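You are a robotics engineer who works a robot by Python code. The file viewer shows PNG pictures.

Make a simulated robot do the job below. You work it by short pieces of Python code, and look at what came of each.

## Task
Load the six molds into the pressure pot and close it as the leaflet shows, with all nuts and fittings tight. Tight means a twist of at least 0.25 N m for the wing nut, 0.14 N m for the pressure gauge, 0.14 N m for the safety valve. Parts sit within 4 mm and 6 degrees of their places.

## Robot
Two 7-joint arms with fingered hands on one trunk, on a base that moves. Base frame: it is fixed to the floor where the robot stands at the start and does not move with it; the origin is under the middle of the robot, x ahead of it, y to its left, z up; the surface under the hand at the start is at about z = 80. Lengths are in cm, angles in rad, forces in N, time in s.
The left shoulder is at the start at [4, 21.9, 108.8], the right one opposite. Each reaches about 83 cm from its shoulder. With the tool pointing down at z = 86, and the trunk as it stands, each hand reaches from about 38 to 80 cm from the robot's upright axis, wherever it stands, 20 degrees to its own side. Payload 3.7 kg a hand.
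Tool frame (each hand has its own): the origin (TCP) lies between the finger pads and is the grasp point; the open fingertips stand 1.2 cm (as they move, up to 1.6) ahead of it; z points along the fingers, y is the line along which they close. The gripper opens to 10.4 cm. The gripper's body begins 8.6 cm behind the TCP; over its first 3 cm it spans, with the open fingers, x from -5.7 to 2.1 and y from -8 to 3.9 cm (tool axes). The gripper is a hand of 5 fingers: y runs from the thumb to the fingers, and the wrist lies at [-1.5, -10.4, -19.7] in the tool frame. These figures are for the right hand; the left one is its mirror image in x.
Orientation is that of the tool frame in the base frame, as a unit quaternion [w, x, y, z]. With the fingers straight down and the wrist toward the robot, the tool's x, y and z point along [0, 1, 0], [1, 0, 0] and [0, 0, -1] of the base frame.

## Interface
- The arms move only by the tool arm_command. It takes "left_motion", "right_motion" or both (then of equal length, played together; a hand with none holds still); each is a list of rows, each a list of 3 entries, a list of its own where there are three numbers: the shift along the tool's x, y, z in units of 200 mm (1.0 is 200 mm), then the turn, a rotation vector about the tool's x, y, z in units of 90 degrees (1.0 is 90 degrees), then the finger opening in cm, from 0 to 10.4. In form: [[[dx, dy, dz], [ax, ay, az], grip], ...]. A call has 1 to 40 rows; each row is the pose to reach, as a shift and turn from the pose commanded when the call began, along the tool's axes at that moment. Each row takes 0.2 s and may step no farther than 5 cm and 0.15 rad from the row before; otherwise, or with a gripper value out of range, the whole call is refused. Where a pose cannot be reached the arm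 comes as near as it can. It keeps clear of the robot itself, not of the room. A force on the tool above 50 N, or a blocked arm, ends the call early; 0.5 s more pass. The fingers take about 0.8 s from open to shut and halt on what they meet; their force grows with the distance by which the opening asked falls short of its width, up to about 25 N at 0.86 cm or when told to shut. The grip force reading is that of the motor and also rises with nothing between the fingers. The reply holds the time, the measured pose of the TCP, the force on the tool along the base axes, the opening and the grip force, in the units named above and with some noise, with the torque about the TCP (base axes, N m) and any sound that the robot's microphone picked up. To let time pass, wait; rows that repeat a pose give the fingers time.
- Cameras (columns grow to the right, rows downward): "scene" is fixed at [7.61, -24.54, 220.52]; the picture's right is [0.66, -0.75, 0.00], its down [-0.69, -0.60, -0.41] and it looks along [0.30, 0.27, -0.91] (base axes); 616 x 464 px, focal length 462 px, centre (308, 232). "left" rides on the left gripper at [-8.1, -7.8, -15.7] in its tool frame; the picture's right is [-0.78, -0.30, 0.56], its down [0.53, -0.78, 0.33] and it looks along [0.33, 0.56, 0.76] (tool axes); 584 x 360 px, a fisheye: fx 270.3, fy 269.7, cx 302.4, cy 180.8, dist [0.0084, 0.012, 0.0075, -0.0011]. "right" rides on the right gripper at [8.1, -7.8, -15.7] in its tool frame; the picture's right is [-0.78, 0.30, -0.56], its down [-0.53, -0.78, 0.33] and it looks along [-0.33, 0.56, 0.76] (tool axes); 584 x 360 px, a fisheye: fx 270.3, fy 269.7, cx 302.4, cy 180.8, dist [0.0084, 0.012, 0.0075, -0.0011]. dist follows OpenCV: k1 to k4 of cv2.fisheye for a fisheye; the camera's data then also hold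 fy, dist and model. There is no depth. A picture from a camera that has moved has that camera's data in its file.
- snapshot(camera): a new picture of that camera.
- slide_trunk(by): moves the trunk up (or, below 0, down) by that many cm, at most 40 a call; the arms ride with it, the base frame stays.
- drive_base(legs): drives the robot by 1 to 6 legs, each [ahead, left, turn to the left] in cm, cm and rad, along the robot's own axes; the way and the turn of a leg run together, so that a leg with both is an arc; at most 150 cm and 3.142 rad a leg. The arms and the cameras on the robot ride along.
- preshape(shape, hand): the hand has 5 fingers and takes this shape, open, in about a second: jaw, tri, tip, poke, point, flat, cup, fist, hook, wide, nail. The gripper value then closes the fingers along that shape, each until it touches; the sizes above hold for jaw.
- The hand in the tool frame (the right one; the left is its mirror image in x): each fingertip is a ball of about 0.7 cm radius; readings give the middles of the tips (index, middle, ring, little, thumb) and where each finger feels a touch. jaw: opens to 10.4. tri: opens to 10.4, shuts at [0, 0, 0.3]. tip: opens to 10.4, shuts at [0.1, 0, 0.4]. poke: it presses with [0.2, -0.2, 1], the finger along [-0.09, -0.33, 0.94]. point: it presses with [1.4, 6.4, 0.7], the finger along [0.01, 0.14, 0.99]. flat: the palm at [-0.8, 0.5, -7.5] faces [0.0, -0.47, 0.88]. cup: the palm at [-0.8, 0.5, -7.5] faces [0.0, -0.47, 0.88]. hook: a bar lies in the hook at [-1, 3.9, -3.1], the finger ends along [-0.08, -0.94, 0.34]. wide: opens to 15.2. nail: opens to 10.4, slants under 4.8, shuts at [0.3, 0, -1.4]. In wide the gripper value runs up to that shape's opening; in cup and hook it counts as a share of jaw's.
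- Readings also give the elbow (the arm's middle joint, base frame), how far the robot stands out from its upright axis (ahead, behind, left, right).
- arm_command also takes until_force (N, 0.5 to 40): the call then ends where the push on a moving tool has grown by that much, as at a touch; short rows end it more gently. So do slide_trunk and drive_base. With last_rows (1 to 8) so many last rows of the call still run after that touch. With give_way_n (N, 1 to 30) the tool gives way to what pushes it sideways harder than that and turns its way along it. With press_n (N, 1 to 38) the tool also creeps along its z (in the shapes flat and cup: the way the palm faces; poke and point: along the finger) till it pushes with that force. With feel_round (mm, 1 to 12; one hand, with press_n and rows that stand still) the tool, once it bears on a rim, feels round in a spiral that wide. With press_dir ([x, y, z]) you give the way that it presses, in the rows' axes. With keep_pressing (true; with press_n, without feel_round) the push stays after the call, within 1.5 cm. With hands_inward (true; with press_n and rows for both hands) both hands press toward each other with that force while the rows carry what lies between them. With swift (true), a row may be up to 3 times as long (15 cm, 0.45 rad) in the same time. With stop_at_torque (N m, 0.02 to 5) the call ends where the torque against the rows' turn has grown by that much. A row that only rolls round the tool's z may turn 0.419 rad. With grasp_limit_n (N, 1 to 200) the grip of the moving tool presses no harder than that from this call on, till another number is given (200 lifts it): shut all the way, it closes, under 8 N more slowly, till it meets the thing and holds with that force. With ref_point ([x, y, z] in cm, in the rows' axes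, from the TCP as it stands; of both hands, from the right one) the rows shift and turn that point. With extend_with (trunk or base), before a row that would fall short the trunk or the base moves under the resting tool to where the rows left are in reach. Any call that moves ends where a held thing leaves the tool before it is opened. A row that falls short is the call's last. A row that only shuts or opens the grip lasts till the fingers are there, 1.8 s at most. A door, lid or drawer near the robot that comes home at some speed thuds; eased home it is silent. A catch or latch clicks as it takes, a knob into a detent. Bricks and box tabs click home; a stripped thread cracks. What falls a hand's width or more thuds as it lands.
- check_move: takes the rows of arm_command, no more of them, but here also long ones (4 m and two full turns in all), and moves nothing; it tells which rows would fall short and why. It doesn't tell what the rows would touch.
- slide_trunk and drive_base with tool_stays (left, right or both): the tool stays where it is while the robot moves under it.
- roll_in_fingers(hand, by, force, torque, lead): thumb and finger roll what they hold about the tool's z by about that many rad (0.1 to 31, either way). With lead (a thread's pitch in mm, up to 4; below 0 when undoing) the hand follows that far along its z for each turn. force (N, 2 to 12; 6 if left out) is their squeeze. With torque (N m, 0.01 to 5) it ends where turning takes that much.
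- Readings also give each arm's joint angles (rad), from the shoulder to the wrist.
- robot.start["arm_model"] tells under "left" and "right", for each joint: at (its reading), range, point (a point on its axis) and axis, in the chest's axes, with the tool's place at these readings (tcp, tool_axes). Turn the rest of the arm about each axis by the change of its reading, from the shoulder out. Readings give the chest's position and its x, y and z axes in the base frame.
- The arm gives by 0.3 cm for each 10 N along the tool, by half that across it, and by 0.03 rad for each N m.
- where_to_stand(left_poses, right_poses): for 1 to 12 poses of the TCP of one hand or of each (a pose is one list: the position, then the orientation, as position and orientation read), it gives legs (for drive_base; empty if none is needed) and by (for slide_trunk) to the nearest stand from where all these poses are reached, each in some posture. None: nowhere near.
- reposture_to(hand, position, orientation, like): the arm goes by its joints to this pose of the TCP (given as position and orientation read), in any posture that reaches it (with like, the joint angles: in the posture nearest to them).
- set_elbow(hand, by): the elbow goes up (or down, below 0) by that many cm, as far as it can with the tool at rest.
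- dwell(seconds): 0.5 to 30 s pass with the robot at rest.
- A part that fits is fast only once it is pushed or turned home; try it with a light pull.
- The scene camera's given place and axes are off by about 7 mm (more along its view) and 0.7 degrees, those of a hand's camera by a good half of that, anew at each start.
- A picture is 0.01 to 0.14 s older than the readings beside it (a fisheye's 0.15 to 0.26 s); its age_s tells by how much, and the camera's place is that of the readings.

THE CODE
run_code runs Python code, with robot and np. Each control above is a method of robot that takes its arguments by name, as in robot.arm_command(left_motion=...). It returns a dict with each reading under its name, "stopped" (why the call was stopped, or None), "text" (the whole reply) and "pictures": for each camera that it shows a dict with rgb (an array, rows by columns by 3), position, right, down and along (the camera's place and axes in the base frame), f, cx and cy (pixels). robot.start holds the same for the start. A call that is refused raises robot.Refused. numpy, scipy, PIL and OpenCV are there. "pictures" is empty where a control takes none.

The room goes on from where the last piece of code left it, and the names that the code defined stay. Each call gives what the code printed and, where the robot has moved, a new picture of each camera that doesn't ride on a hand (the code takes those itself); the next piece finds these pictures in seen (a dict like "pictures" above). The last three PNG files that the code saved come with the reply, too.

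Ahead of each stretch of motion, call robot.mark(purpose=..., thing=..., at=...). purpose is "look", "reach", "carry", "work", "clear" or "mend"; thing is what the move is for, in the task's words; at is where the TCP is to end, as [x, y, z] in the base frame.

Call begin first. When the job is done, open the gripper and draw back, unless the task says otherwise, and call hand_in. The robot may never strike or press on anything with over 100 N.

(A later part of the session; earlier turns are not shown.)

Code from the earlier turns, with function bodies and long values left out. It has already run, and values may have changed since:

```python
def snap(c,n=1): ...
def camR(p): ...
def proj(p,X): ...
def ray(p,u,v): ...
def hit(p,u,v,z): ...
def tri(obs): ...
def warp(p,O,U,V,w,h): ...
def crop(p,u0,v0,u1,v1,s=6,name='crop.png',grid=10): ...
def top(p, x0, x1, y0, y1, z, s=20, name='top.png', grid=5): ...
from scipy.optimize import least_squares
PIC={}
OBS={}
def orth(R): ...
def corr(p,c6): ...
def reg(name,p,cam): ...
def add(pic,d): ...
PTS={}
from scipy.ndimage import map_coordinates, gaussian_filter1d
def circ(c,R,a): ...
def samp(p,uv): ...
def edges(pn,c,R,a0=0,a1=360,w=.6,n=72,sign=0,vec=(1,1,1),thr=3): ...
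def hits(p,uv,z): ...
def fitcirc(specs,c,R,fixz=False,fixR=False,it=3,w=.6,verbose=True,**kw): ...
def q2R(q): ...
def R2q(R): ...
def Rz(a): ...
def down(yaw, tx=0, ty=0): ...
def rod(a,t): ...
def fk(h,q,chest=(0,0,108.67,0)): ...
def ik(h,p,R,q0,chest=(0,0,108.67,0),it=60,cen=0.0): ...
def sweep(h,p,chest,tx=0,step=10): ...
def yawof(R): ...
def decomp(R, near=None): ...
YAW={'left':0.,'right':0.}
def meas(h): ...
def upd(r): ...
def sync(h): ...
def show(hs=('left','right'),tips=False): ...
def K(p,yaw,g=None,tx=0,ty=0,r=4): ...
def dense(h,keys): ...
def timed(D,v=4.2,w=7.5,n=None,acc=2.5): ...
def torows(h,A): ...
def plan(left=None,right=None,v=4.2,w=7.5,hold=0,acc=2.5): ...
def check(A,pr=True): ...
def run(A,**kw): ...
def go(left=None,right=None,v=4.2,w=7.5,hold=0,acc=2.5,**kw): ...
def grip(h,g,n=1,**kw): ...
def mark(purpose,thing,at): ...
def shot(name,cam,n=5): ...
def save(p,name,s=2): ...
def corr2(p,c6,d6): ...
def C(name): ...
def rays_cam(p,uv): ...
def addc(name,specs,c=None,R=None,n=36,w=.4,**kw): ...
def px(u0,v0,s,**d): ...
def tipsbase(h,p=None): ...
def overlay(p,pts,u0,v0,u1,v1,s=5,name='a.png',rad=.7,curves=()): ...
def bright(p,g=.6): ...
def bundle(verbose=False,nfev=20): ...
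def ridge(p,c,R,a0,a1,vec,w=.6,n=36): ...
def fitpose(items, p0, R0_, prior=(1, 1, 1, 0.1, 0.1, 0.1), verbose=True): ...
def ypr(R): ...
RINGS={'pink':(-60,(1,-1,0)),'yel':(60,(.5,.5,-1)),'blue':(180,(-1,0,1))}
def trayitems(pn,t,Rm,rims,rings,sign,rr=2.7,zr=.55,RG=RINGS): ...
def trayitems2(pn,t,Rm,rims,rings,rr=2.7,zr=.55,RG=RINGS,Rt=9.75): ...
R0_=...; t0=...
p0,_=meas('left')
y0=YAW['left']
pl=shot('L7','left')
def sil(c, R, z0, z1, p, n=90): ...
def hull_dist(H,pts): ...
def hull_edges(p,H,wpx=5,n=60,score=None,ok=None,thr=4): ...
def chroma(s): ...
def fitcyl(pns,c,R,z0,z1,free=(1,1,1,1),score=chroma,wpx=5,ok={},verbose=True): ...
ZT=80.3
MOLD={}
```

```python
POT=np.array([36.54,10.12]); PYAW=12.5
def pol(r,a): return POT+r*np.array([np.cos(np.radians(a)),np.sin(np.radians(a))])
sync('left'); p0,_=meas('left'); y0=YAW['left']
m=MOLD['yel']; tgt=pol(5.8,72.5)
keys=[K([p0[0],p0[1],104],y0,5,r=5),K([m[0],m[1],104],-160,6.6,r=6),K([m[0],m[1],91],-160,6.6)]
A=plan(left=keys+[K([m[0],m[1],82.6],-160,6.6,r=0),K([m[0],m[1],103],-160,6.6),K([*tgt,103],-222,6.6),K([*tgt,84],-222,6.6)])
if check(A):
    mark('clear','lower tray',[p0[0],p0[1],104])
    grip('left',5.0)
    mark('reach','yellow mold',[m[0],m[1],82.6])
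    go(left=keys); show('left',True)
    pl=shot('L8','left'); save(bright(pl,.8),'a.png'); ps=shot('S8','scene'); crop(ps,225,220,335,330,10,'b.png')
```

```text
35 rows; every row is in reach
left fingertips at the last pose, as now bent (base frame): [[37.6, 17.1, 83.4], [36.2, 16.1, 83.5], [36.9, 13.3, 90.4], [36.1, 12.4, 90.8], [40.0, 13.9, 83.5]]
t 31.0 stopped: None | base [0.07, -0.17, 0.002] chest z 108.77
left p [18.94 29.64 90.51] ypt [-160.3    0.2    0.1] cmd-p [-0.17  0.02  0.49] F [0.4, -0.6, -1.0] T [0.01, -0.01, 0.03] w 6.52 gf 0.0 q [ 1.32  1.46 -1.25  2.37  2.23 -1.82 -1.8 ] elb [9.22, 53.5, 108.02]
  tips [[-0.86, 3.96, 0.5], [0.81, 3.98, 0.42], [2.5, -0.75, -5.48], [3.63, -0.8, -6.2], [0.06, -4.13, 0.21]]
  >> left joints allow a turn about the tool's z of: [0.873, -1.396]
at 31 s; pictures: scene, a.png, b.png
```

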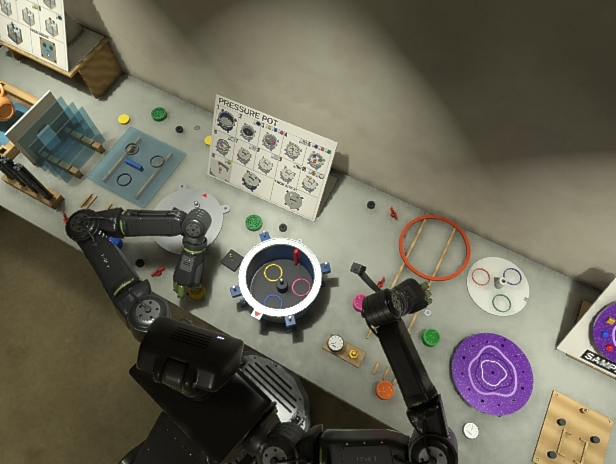

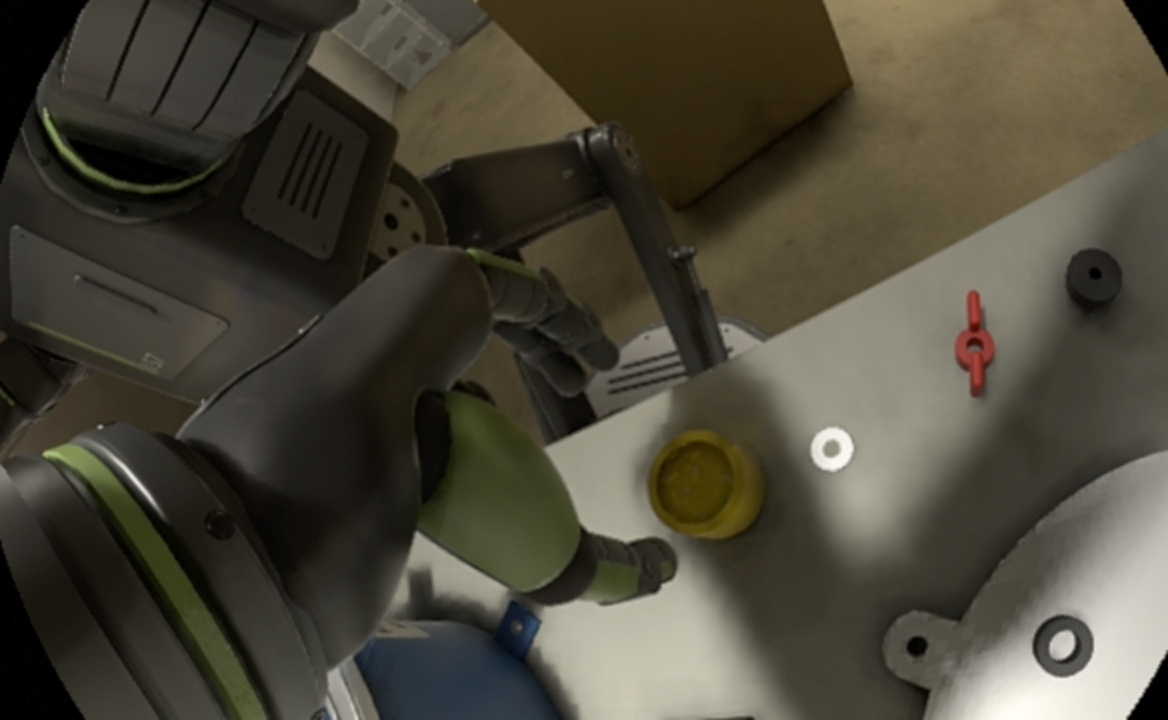

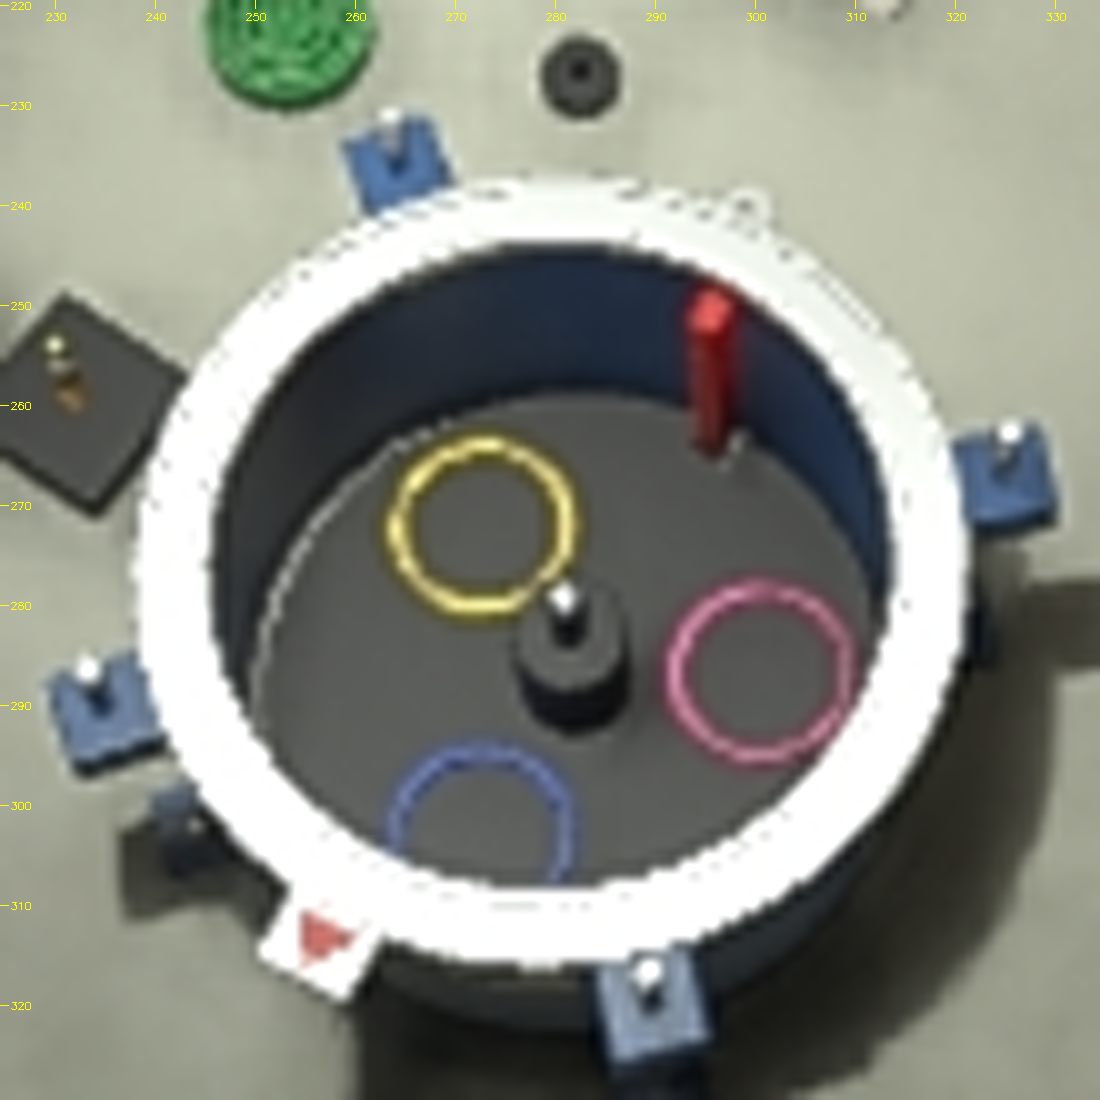

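```python
def blob(p,u,v,r,score,thr=.5):
    u0,v0=int(round(u))-r,int(round(v))-r; a=p['rgb'][max(v0,0):v0+2*r+1,max(u0,0):u0+2*r+1].astype(float); s=score(a)
    jj,ii=np.meshgrid(np.arange(a.shape[1])+max(u0,0),np.arange(a.shape[0])+max(v0,0)); m=np.hypot(jj-u,ii-v)<=r
    lo,hi=np.percentile(s[m],10),s[m].max(); w=np.clip((s-lo)/(hi-lo)-thr,0,.25)*m
    return (float((jj*w).sum()/w.sum()),float((ii*w).sum()/w.sum()))
lum=lambda a:a.mean(-1); dark=lambda a:-a.mean(-1)
pl=C('L8')
d=dict(wash2=blob(pl,415.5,224,14,lum),lidNR=blob(pl,458,323,7,dark),wnC=(487,174.3))
print(d,{k:proj(pl,PTS[k]) for k in d if k in PTS})
add('L8',dict(wash2=d['wash2'],lidNR=d['lidNR'],wnC=d['wnC']))
add('S8',px(225,220,10,sFL=(390,115),ribT=(711,311)))
add('L4',dict(sNR=(233.2,186.3)))
bundle(['wash2','wnC','lidNR','sFL','sFR','sNL','sNR','rimO','ribT'])
x=fitcyl(['L8'],MOLD['yel'],2.4,ZT,83.5,free=(1,1,0,0)); x2=fitcyl(['L8','L4','L5','S0'],MOLD['yel'],2.4,ZT,83.5)
t0=np.array([36.54,10.1,81.9]); R0_=Rz(12.5)
for i in range(2):
    iS=trayitems2('S8',t0,R0_,[],[('pink',0,360),('blue',-80,80),('yel',0,360)])
    t0,R0_=fitpose(iS,t0,R0_,prior=(1,1,.01,.001,.001,.1))
print(t0,ypr(R0_)); TRAY1=(t0.copy(),R0_.copy())
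```

```text
{'wash2': (415.8323111325086, 223.9405154658878), 'lidNR': (458.05434715442135, 322.7556386331335), 'wnC': (487, 174.3)} {'wash2': array([417.02, 223.79]), 'lidNR': array([459.96, 321.31])}
sFL [42.69 21.93 97.26] sd [0.04 0.04 0.15] {'L0': [0.2, 0.1], 'R0': [-0.2, -0.0], 'L4': [-0.0, 0.2], 'S8': [-0.1, 0.0]}
sFR [47.11  1.99 97.13] sd [0.05 0.05 0.11] {'L0': [0.0, 0.1], 'R0': [0.0, 0.1], 'R1': [0.0, -0.1], 'S3': [-0.0, -0.1]}
ribT [45.73 12.13 92.53] sd [0.07 0.05 0.18] {'L0': [0.2, 0.2], 'R0': [0.1, -0.2], 'S8': [0.1, -0.2]}
lidNR [27.32 38.56 81.08] sd [0.06 0.06 0.16] {'S0': [0.3, 0.3], 'L0': [0.3, -0.3], 'L4': [0.1, -0.3], 'L8': [0.2, 0.0]}
sNL [24.89 16.76 97.09] sd [0.06 0.05 0.11] {'S0': [-0.2, -0.2], 'R0': [-0.2, 0.3], 'L3': [0.1, 0.2], 'S3': [-0.1, -0.3], 'L4': [-0.1, 0.1]}
sNR [28.59 -0.8  95.09] sd [0.07 0.09 0.14] {'S0': [-0.1, 2.4], 'R0': [-2.6, -2.6], 'S3': [0.1, 2.4], 'L4': [-1.3, 0.1]}
wash2 [17.74 35.63 80.41] sd [0.08 0.07 0.18] {'S0': [0.1, 0.2], 'L4': [-0.2, -0.2], 'L8': [0.2, 0.2]}
wnC [14.9  43.28 81.34] sd [0.13 0.1  0.24] {'L4': [0.9, 0.3], 'L8': [-0.4, -0.3]}
rimO [36.54 10.11 94.05 11.92] sd [0.04 0.04 0.11 0.03] {'S0': (0.32, 0.33), 'L0': (-0.02, 0.22), 'R0': (0.18, 0.26), 'R1': (-0.02, 0.11), 'S1': (0.33, 0.33), 'L4': (-0.29, 0.29)}
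its 15 [('L1', [0.6, -1.8]), ('L1', [1.4, -0.2]), ('L1', [-0.2, -2.6]), ('R1', [0.4, 0.8]), ('R1', [0.4, 0.0]), ('R1', [0.0, 0.6]), ('R1', [1.8, -3.6]), ('R1', [0.1, 0.5])]
scene [-0.08  0.68  0.65] [1.05 0.6  0.24]
left [-0.14  0.29  0.06] [ 0.05  0.16 -0.06]
right [-0.09  0.3  -0.6 ] [-0.18 -0.23  0.15]
{'L0': ([-0.02, 0.01, -0.03], [-0.01, 0.02, 0.04]), 'R0': ([-0.03, 0.06, -0.02], [0.09, 0.0, 0.04]), 'L1': ([0.07, -0.03, -0.08], [-0.14, -0.04, -0.09]), 'R1': ([-0.02, -0.01, 0.01], [0.03, 0.08, -0.03]), 'L2': ([-0.06, 0.03, 0.01], [0.09, 0.14, 0.09]), 'L3': ([0.03, -0.0, -0.02], [-0.0, -0.09, 0.02]), 'L4': ([0.05, -0.06, 0.19], [-0.17, 0.06, -0.02]), 'L8': ([-0.02, 0.01, 0.0], [0.03, 0.04, 0.07])}
cyl [18.75 29.55  2.4  83.5 ] [(60, 0.49, 0.51)]
cyl [18.77 29.61  2.4  83.66] [(60, 0.17, 0.36), (60, -0.15, 0.34), (60, -0.16, 0.69), (60, -0.22, 0.36)]
[(36, -0.07, 0.07), (36, -0.05, 0.05), (36, -0.1, 0.1)]
[(36, -0.08, 0.08), (36, -0.05, 0.05), (36, -0.09, 0.09)]
[36.67 10.05 81.9 ] [12.44 -0.    0.01]
at 31 s; pictures: none, as the robot has not moved
```

```python
OBS['sNR'].pop('L4'); PTS['sNR'][2]=97.2
bundle(['sFL','sFR','sNL','sNR','rimO'])
sync('left')
go(left=[K([18.75,29.57,82.6],-160,6.4)],v=3); show('left')
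grip('left',0,grasp_limit_n=14); show('left',True)
pl=shot('L9','left'); save(bright(pl,.8),'a.png')
```

```text
sFL [42.65 21.92 97.3 ] sd [0.04 0.04 0.15] {'L0': [0.4, 0.1], 'R0': [-0.4, 0.1], 'L4': [0.1, 0.3], 'S8': [-0.2, 0.2]}
sFR [47.12  1.98 97.12] sd [0.05 0.05 0.11] {'L0': [0.0, -0.1], 'R0': [-0.2, 0.1], 'R1': [0.0, -0.1], 'S3': [0.1, 0.1]}
sNL [24.87 16.78 96.98] sd [0.06 0.05 0.11] {'S0': [-0.3, 0.1], 'R0': [-0.2, -0.1], 'L3': [0.1, 0.3], 'S3': [-0.2, -0.0], 'L4': [-0.3, 0.0]}
sNR [28.75 -0.72 97.26] sd [0.06 0.07 0.2 ] {'S0': [-0.1, 0.0], 'R0': [0.0, -0.0], 'S3': [0.1, -0.0]}
rimO [36.55 10.11 93.99 11.93] sd [0.04 0.04 0.11 0.03] {'S0': (0.21, 0.22), 'L0': (-0.13, 0.25), 'R0': (0.39, 0.39), 'R1': (-0.11, 0.14), 'S1': (0.23, 0.26), 'L4': (-0.33, 0.33)}
its 4 [('L1', [0.3, -2.0]), ('L1', [1.0, -0.4]), ('L1', [-0.4, -2.6]), ('R1', [0.2, 1.0]), ('R1', [0.3, 0.2]), ('R1', [-0.1, 0.9]), ('R1', [1.4, -3.3]), ('R1', [0.0, 0.5])]
scene [-0.15  0.3   0.8 ] [0.9  0.63 0.23]
left [-0.15  0.31  0.12] [ 0.07  0.25 -0.08]
right [-0.05  0.26 -0.6 ] [-0.24 -0.29  0.09]
{'L0': ([-0.02, 0.02, -0.02], [0.01, 0.02, 0.06]), 'R0': ([-0.02, 0.05, 0.0], [0.08, 0.0, 0.05]), 'L1': ([0.06, -0.03, -0.06], [-0.13, -0.03, -0.07]), 'R1': ([-0.01, -0.01, 0.0], [0.01, 0.06, -0.03]), 'L2': ([-0.07, 0.02, 0.02], [0.1, 0.14, 0.09]), 'L3': ([0.04, 0.0, -0.03], [0.01, -0.12, 0.0]), 'L4': ([0.03, -0.06, 0.09], [-0.1, 0.09, -0.05]), 'L8': ([-0.01, 0.01, 0.0], [0.04, 0.02, 0.07])}
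t 32.5 stopped: None | base [0.07, -0.17, 0.002] chest z 108.77
left p [18.7  29.46 82.91] ypt [-160.3    0.1    0.1] cmd-p [ 0.05  0.11 -0.31] F [-0.3, -0.9, 0.8] T [-0.01, 0.03, -0.02] w 6.38 gf 0.1 q [ 1.13  1.45 -1.37  2.35  1.98 -1.66 -1.9 ] elb [9.21, 53.1, 106.7]
  >> left joints allow a turn about the tool's z of: [0.873, -1.396]
t 33.8 stopped: None | base [0.07, -0.17, 0.002] chest z 108.77
left p [18.75 29.48 82.87] ypt [-160.3    0.2    0. ] cmd-p [ 0.    0.09 -0.27] F [0.5, -0.7, 0.5] T [-0.01, -0.01, 0.02] w 4.33 gf 13.8 q [ 1.13  1.45 -1.37  2.35  1.98 -1.66 -1.9 ] elb [9.21, 53.1, 106.7]
  tips [[-0.93, 2.69, 0.45], [0.77, 2.82, 0.3], [2.57, -0.69, -5.7], [3.6, -0.75, -6.25], [0.04, -3.08, 0.27]]
  >> left_mean force: [0.06, 0.2, 0.27]
  >> left_touch: [[-0.85, 2.18, 0.45], [0.58, 2.19, 0.4], -, -, [-0.01, -2.5, 0.29]]
  >> right_mean force: [-0.04, -0.08, -0.06]
  >> left joints allow a turn about the tool's z of: [0.873, -1.396]
at 34 s; pictures: scene, a.png
```

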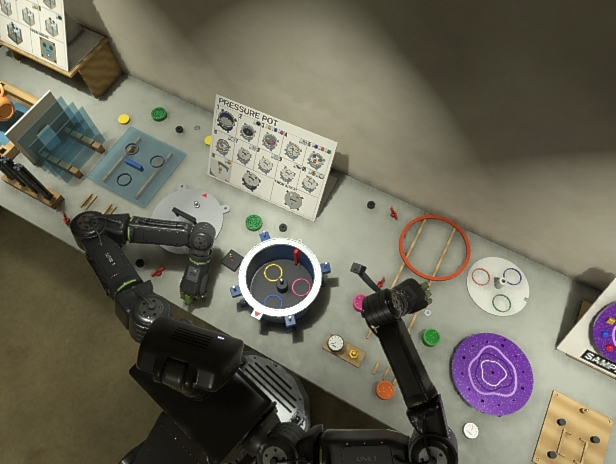

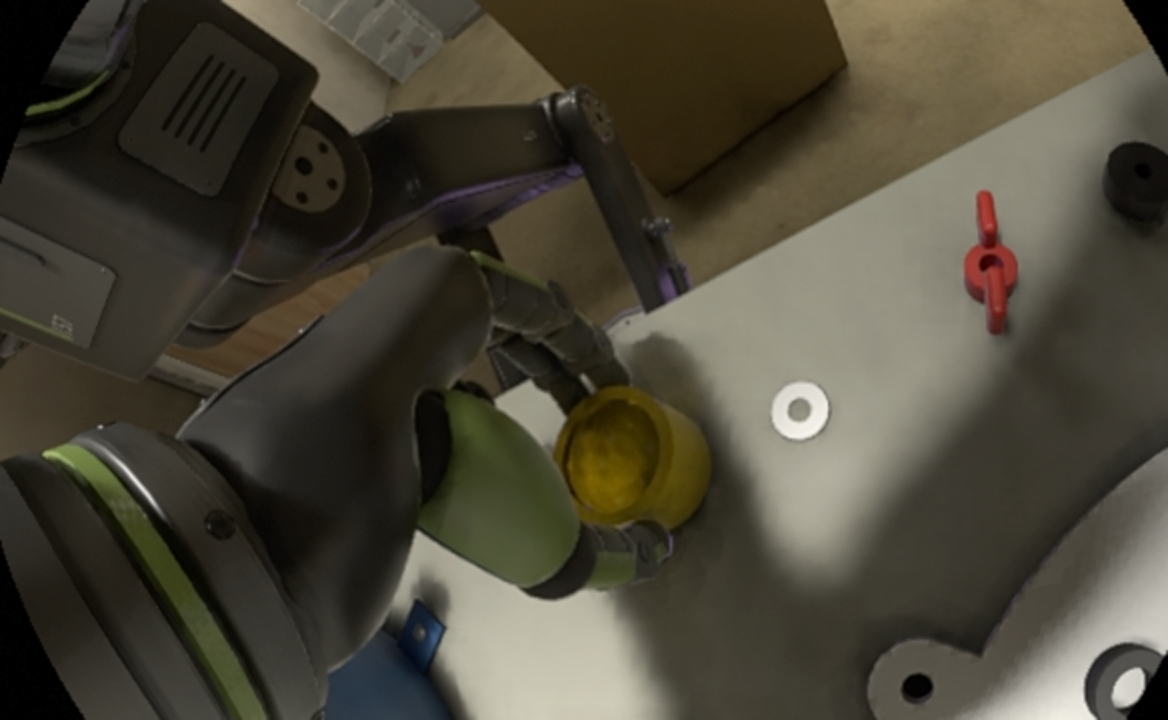

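```python
def intool(pn,X):
    t,R=PIC[pn]['tool']; return (np.array(X)-t)@R
def outtool(h,x):
    t,R=meas(h); return t+R@np.array(x)
okm=lambda q: (q[0]>335 and q[1]<258) 
x=fitcyl(['L9'],[18.75,29.5],2.4,ZT,83.55,free=(1,1,0,0),ok={'L9':lambda q:q[0]>322 and q[1]<256 or (q[0]<285 and 205<q[1]<228)})
HOLD=intool('L9',[x[0],x[1],ZT]); print('in tool',HOLD)
def ringpos(k,tray): 
    a=np.radians(RINGS[k][0]); return tray[0]+tray[1]@np.array([5.8*np.cos(a),5.8*np.sin(a),0])
tg=ringpos('yel',TRAY1); yaw=-217.5; pt=tg-down(yaw)@HOLD; print(tg,pt)
sync('left'); p0,_=meas('left')
A=plan(left=[K([p0[0],p0[1],103],-165,0,r=5),K([pt[0],pt[1],103],yaw,0,r=3),K([pt[0],pt[1],92],yaw,0)],v=3.8)
if check(A):
    mark('carry','yellow mold',pt)
    run(A); show('left')
    pl=shot('L10','left'); save(bright(pl,.8),'a.png'); ps=shot('S10','scene'); crop(ps,225,220,335,330,10,'b.png')
```

```text
cyl [18.8  29.8   2.4  83.55] [(25, -0.25, 0.35)]
in tool [-0.28 -0.14  2.57]
[38.42 15.58 81.9 ] [38.13 15.44 84.47]
17 rows; every row is in reach
left fingertips at the last pose, as now bent (base frame): [[36.4, 18.0, 91.5], [35.4, 16.6, 91.5], [37.2, 13.2, 97.6], [36.6, 12.2, 98.2], [40.6, 13.7, 91.6]]
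t 38.4 stopped: None | base [0.07, -0.17, 0.002] chest z 108.57
left p [38.08 15.5  91.82] ypt [-217.3   -0.1    0.2] cmd-p [ 0.05 -0.06  0.18] F [0.4, -0.1, -0.1] T [0.01, 0.0, -0.01] w 4.01 gf 13.8 q [ 2.03  0.38 -2.09  1.68  2.26 -1.8  -2.7 ] elb [31.34, 32.47, 121.11]
  >> left_touch: [[-0.81, 2.21, 0.38], [0.7, 2.25, 0.43], -, -, [0.1, -2.6, 0.34]]
  >> left joints allow a turn about the tool's z of: [0.524, -2.618]
at 38 s; pictures: scene, a.png, b.png
```

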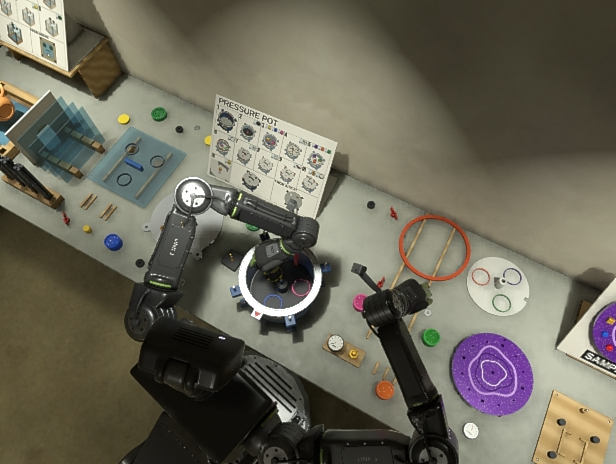

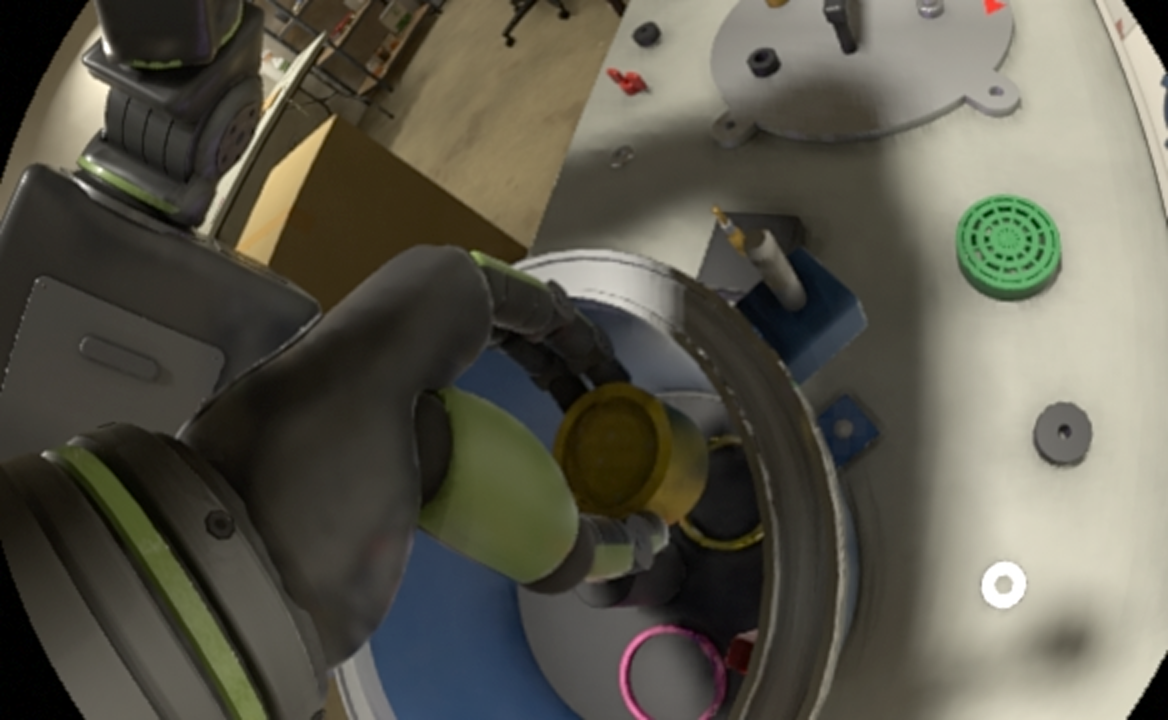

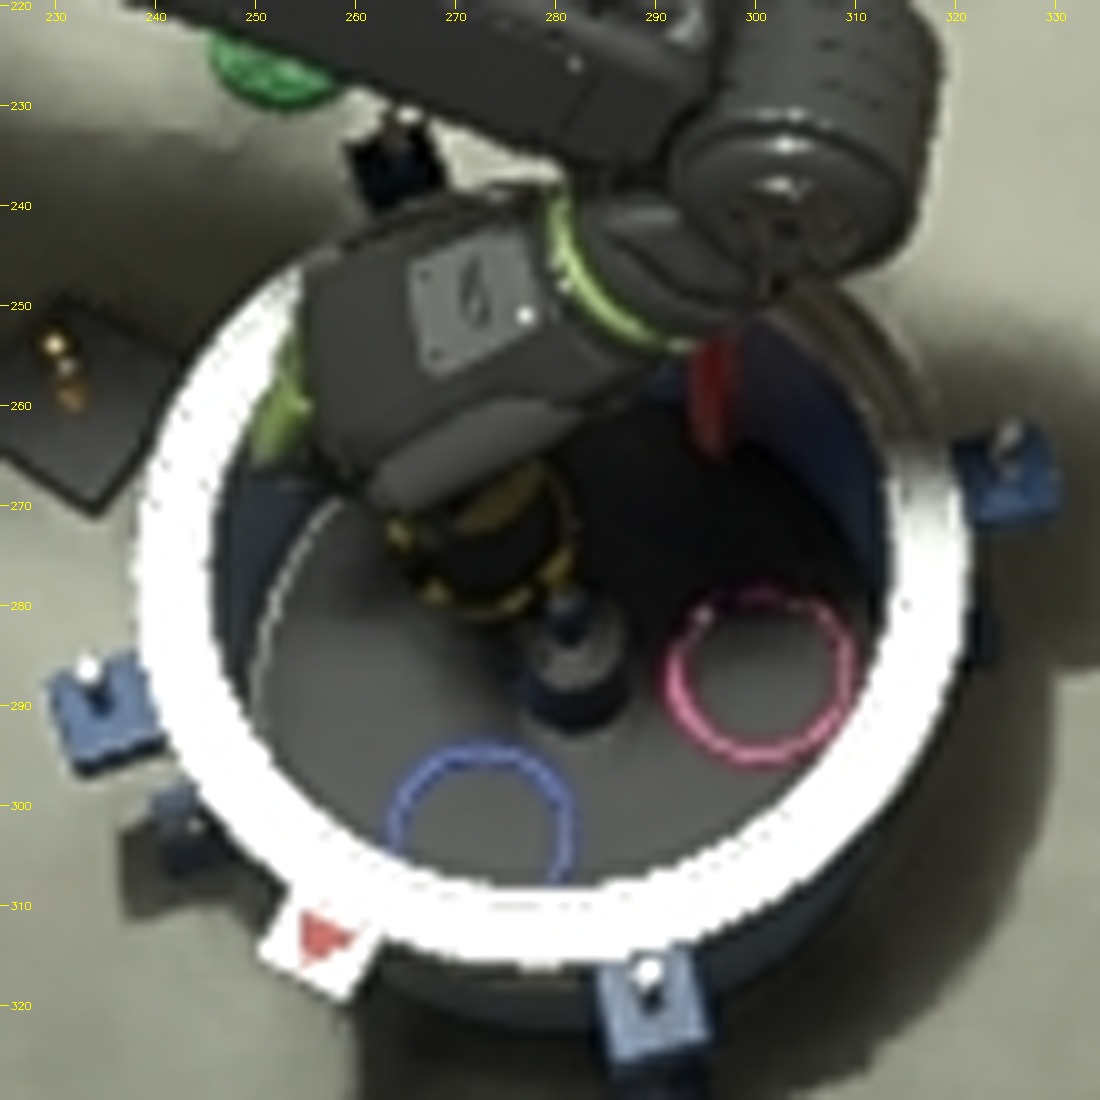

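```python
pl=C('L10')
d=dict(wash1=blob(pl,501.5,291.7,14,lum),puckN=blob(pl,531.5,215.5,5,dark),gdisc=(504,119.5),wash2=(310.6,77.7))
print(d,{k:proj(pl,PTS[k]) for k in list(d)+['lidFR','lidNR','dart','sFL','portB'] if k in PTS})
crop(bright(pl,.7),290,10,540,170,6,'a.png')
def moldfit(pn,c0,ok,score=chroma,verbose=True):
    # held mold: the bottom's height is taken from the hold
    return fitcyl([pn],c0,2.4,c0[2],c0[2]+3.25,free=(1,1,0,0),ok={pn:ok},score=score,verbose=verbose)
c0=outtool('left',HOLD)
a=np.radians(np.arange(0,360,5.))
overlay(bright(pl,.6),[],265,180,395,290,10,'b.png',curves=[circ(c0,2.4,a),circ(c0+[0,0,3.25],2.4,a),circ(tg+[0,0,.55],2.7,a)])
overlay(bright(C('L9'),.6),[],265,180,395,290,10,'c.png',curves=[circ([x[0],x[1],ZT],2.4,a),circ([x[0],x[1],83.55],2.4,a)]);
```

```text
{'wash1': (501.4686143229286, 291.9635071523239), 'puckN': (531.8405372405372, 214.37240537240535), 'gdisc': (504, 119.5), 'wash2': (310.6, 77.7)} {'wash1': array([501.02, 292.63]), 'puckN': array([531.22, 216.07]), 'gdisc': array([503.64, 120.57]), 'wash2': array([309.63,  77.72]), 'lidFR': array([496.25,  44.49]), 'lidNR': array([363.99,  62.92]), 'dart': array([356.16, 104.72]), 'sFL': array([372.87, 118.21]), 'portB': array([380.92,  30.55])}
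at 38 s; pictures: a.png, b.png, c.png
```

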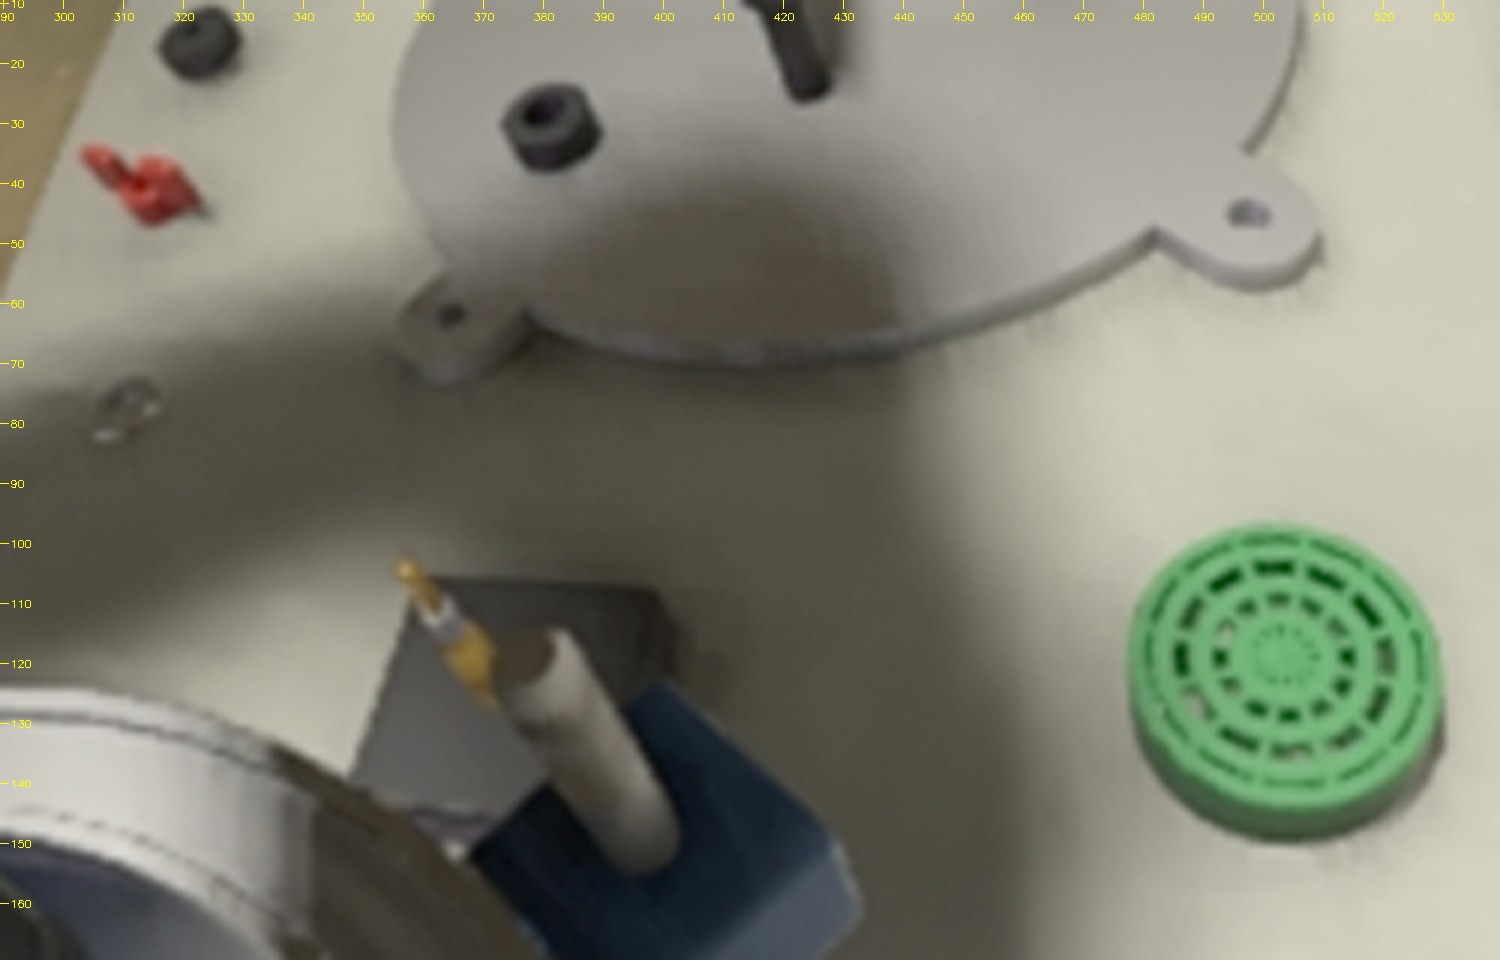

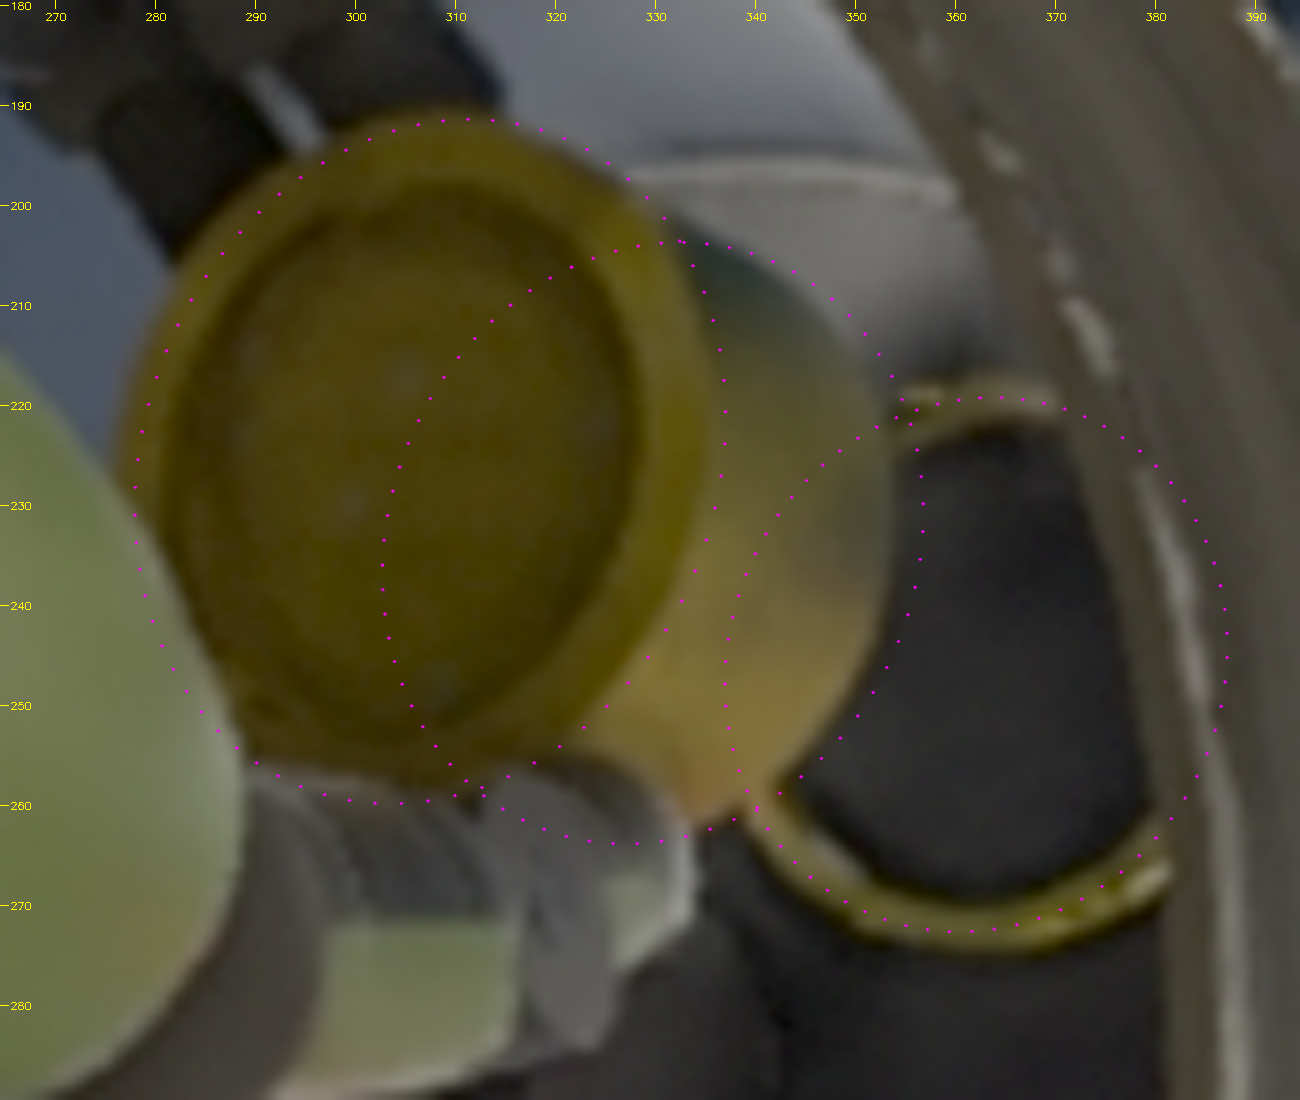

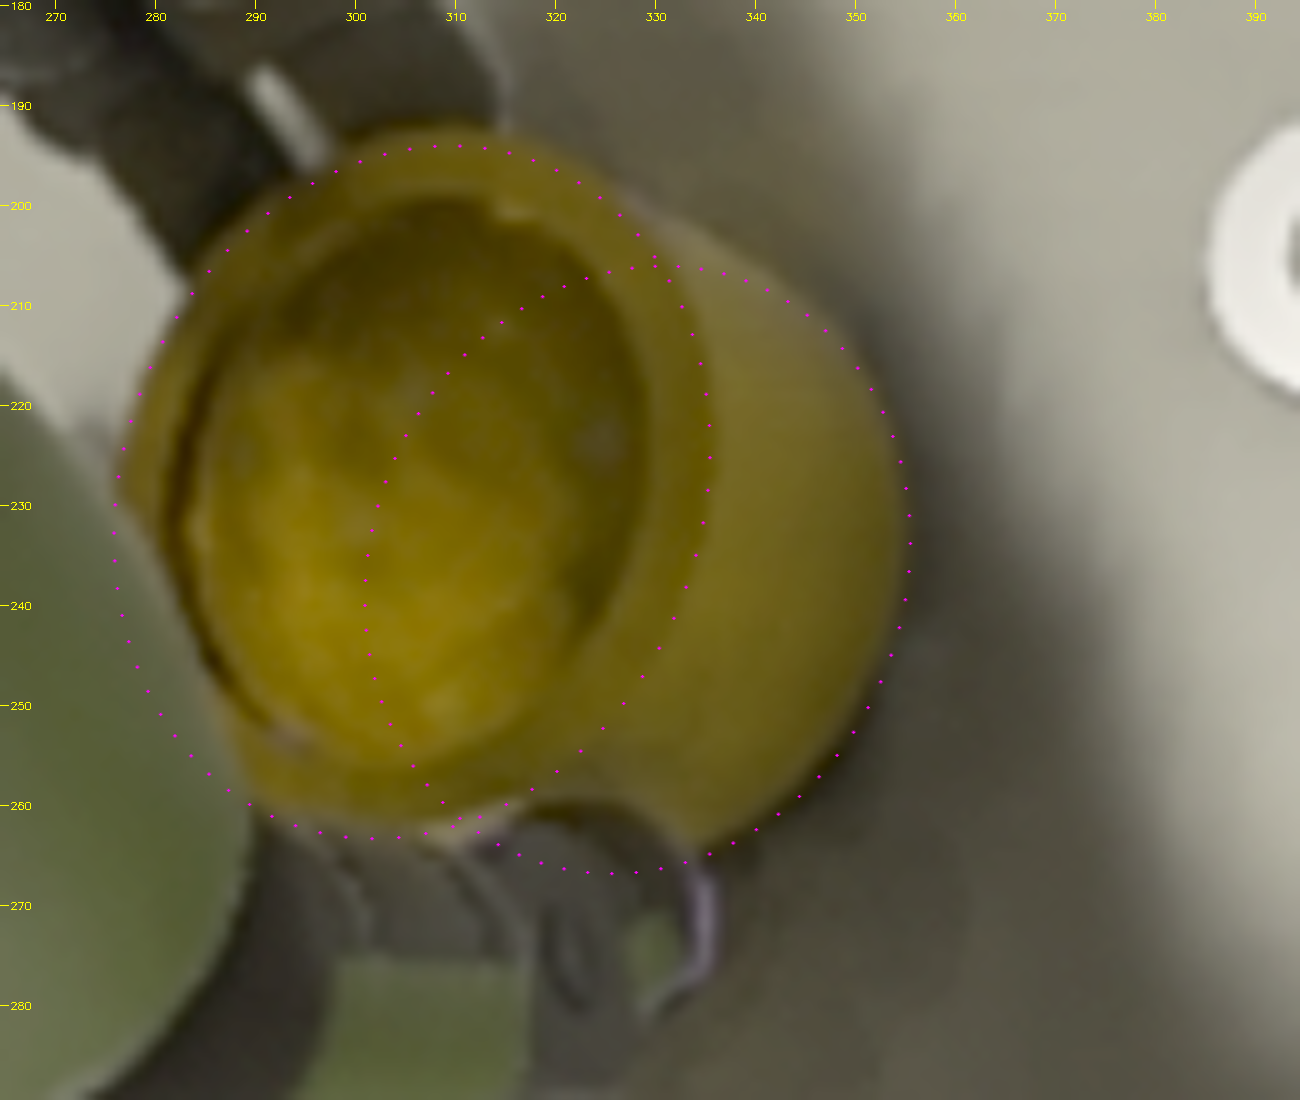

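```python
for pn,p in PIC.items():
    if p['cam']=='left':
        t,R=p['tool']; print(pn,(p['position']-t)@R,np.round(p['along']@R,4),np.round(p['right']@R,4),p['age_s'])
add('L10',dict(wash1=(501.5,292.0),puckN=(531.8,215.0),wash2=(310.6,77.7)))
add('L10',px(290,10,6,gdisc=(1283,657),dart=(406,568),sFL=(523,656),lidFR=(1249,214),lidNR=(451,314),portB=(545,109),wnC=(141,186)))
add('L9',dict(wash2=blob(C('L9'),400,205,17,lum),lidNR=blob(C('L9'),458.5,344,9,dark)))
OBS['gdisc'].pop('S0')
bundle(['sFL','sNL','rimO','wash1','wash2','lidFR','lidNR','portB','wnC'])
```

```text
L0 [ -8.07  -7.83 -15.58] [0.33 0.56 0.76] [-0.78 -0.29  0.56] 0.252
L1 [ -8.    -8.01 -15.67] [0.33 0.56 0.76] [-0.78 -0.3   0.56] 0.24
L2 [ -8.01  -7.87 -15.62] [0.33 0.56 0.76] [-0.78 -0.3   0.56] 0.242
L3 [ -8.17  -7.62 -15.68] [0.33 0.56 0.76] [-0.78 -0.3   0.56] 0.26
L4 [ -8.18  -7.72 -15.71] [0.33 0.56 0.76] [-0.77 -0.3   0.56] 0.256
L5 [ -8.08  -7.65 -15.63] [0.33 0.56 0.76] [-0.78 -0.3   0.56] 0.238
L6 [ -8.28  -7.65 -15.62] [0.33 0.55 0.76] [-0.78 -0.3   0.56] 0.234
L7 [ -8.04  -7.67 -15.68] [0.33 0.56 0.76] [-0.78 -0.3   0.56] 0.245
L8 [ -8.1   -7.67 -15.71] [0.33 0.56 0.76] [-0.78 -0.3   0.56] 0.232
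L9 [ -8.2   -7.55 -15.64] [0.33 0.56 0.76] [-0.78 -0.29  0.56] 0.248
L10 [ -8.06  -7.74 -15.83] [0.33 0.56 0.76] [-0.78 -0.3   0.56] 0.257
wash1 [52.54 17.07 80.37] sd [0.04 0.05 0.11] {'L0': [-0.0, -0.2], 'R0': [-0.1, 0.6], 'L1': [0.0, -0.9], 'R1': [0.0, 0.1], 'L2': [-0.2, 0.3], 'L10': [0.0, -0.1]}
sFL [42.69 21.95 97.1 ] sd [0.03 0.04 0.1 ] {'L0': [0.3, 0.3], 'R0': [-0.2, 0.2], 'L4': [0.2, 0.4], 'S8': [-0.1, 0.2], 'L10': [-0.1, 0.0]}
lidFR [45.07 43.73 81.14] sd [0.07 0.11 0.17] {'S0': [0.0, 0.1], 'L0': [-0.1, -0.0], 'L10': [-0.0, 0.0]}
lidNR [27.25 38.62 80.96] sd [0.05 0.05 0.12] {'S0': [0.1, 0.3], 'L0': [0.1, -0.2], 'L4': [-0.1, -0.3], 'L8': [0.4, -0.2], 'L9': [-0.0, 0.3], 'L10': [-0.2, 0.4]}
portB [28.16 44.55 82.27] sd [0.08 0.1  0.17] {'S0': [-0.0, -0.6], 'L0': [-0.2, 0.0], 'L10': [-0.2, 0.3]}
sNL [24.86 16.74 96.94] sd [0.06 0.05 0.11] {'S0': [-0.3, 0.1], 'R0': [-0.1, -0.1], 'L3': [0.1, 0.2], 'S3': [-0.2, -0.0], 'L4': [-0.2, -0.0]}
wash2 [17.67 35.66 80.2 ] sd [0.07 0.05 0.13] {'S0': [-0.0, 0.3], 'L4': [-0.4, 0.1], 'L8': [0.4, 0.3], 'L9': [-0.1, -0.0], 'L10': [-0.3, -0.3]}
wnC [14.82 43.29 81.3 ] sd [0.1  0.08 0.17] {'L4': [0.6, 0.0], 'L8': [-0.7, -0.3], 'L10': [0.8, -0.2]}
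rimO [36.55 10.1  93.91 11.94] sd [0.04 0.04 0.1  0.03] {'S0': (0.2, 0.22), 'L0': (-0.03, 0.25), 'R0': (0.46, 0.46), 'R1': (-0.21, 0.24), 'S1': (0.24, 0.26), 'L4': (-0.37, 0.37)}
its 4 [('L1', [0.5, -2.5]), ('L1', [1.2, -0.9]), ('L1', [-0.1, -3.0]), ('R1', [0.3, 1.0]), ('R1', [0.4, 0.2]), ('R1', [-0.0, 0.9]), ('R1', [1.1, -3.1]), ('R1', [0.1, 0.3])]
scene [0.04 0.35 0.78] [0.9  0.55 0.18]
left [-0.19  0.31  0.13] [-0.01  0.3  -0.12]
right [-0.03  0.27 -0.55] [-0.21 -0.35  0.05]
{'L0': ([-0.03, 0.02, -0.01], [0.02, 0.0, 0.02]), 'R0': ([-0.02, 0.04, 0.01], [0.08, 0.01, 0.06]), 'L1': ([0.08, -0.03, -0.07], [-0.13, -0.05, -0.09]), 'R1': ([-0.01, -0.01, -0.0], [0.01, 0.06, -0.03]), 'L2': ([-0.06, 0.02, 0.02], [0.09, 0.14, 0.08]), 'L3': ([0.03, 0.01, -0.02], [0.02, -0.11, 0.0]), 'L4': ([0.04, -0.05, 0.09], [-0.09, 0.1, -0.01]), 'L8': ([-0.06, 0.04, -0.01], [0.11, 0.13, 0.1]), 'L9': ([0.08, -0.02, 0.02], [-0.03, -0.12, 0.0]), 'L10': ([-0.04, -0.02, -0.01], [-0.08, 0.01, 0.02])}
at 38 s; pictures: none, as the robot has not moved
```

```python
def hull_edges(p,H,wpx=5,n=60,score=None,ok=None,thr=3):
    L=np.concatenate([[0],np.cumsum(np.linalg.norm(np.roll(H,-1,0)-H,axis=1))]); Hc=np.vstack([H,H[:1]]); out=[]
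    f=lambda s:np.stack([np.interp(s%L[-1],L,Hc[:,k]) for k in range(2)],-1)
    rs=np.linspace(-wpx,wpx,41); h,w=p['rgb'].shape[:2]
    for s in np.linspace(0,L[-1],n,endpoint=False):
        q=f(np.array(s)); t=f(np.array(s+1))-f(np.array(s-1)); nn=np.array([t[1],-t[0]]); nn/=np.linalg.norm(nn)
        if q.min()<2 or q[0]>w-3 or q[1]>h-3 or (ok and not ok(q)): continue
        uv=q+rs[:,None]*nn; st=2*wpx/40; sv=samp(p,uv)
        if score is None: g=np.linalg.norm(gaussian_filter1d(sv,max(.7/st,1),axis=0,order=1,mode='nearest'),axis=1)/st/1.7
        else: g=-gaussian_filter1d(score(sv),max(.7/st,1),order=1,mode='nearest')/st
        i=int(np.argmax(g))
        if i<2 or i>38 or g[i]<thr: continue
        d=.5*(g[i-1]-g[i+1])/(g[i-1]-2*g[i]+g[i+1]-1e-9); out.append(q+(rs[i]+d*st)*nn)
    return np.array(out).reshape(-1,2)
okL=lambda q:(q[1]<256 and q[0]>315) or (q[1]<226)
def fitring(pn,c,a0,a1,vec,rr=2.7):
    p=C(pn); c=np.array(c,float)
    for i in range(2):
        uv=ridge(p,c,rr,a0,a1,vec); X=hits(p,uv,c[2])
        s=least_squares(lambda x:np.hypot(X[:,0]-x[0],X[:,1]-x[1])-rr,c[:2],loss='cauchy',f_scale=.05); c[:2]=s.x
    print('ring',c,len(uv),np.median(np.abs(s.fun)).round(3)); return c
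A360=np.radians(np.arange(0,360,5.))
c0=outtool('left',HOLD); x=moldfit('L10',c0,okL,None); c0[:2]=x[:2]
pl=C('L10'); rg=fitring('L10',tg+[0,0,.55],0,360,(.5,.5,-1))
t1,Rm=fitpose(trayitems2('L10',*TRAY1,[],[('pink',0,360),('yel',-90,-10),('yel',100,150)]),*TRAY1,prior=(1,1,.01,.001,.001,.1)); print(t1,ypr(Rm),ringpos('yel',(t1,Rm)))
print('delta',rg-c0)
overlay(bright(pl,.6),[],265,180,395,290,10,'b.png',curves=[circ(c0,2.4,A360),circ(c0+[0,0,3.25],2.4,A360),circ(rg,2.7,A360)]);
```

```text
cyl [38.08 15.5   2.4  92.5 ] [(37, 0.08, 0.16)]
ring [38.51 15.54 82.45] 14 0.014
[(30, 0.21, 0.26), (28, -0.15, 0.16), (18, -0.32, 0.32)]
[36.78 10.08 81.9 ] [11.95  0.    0.04] [38.58 15.59 81.89]
delta [ 0.43  0.04 -6.8 ]
at 38 s; pictures: b.png
```

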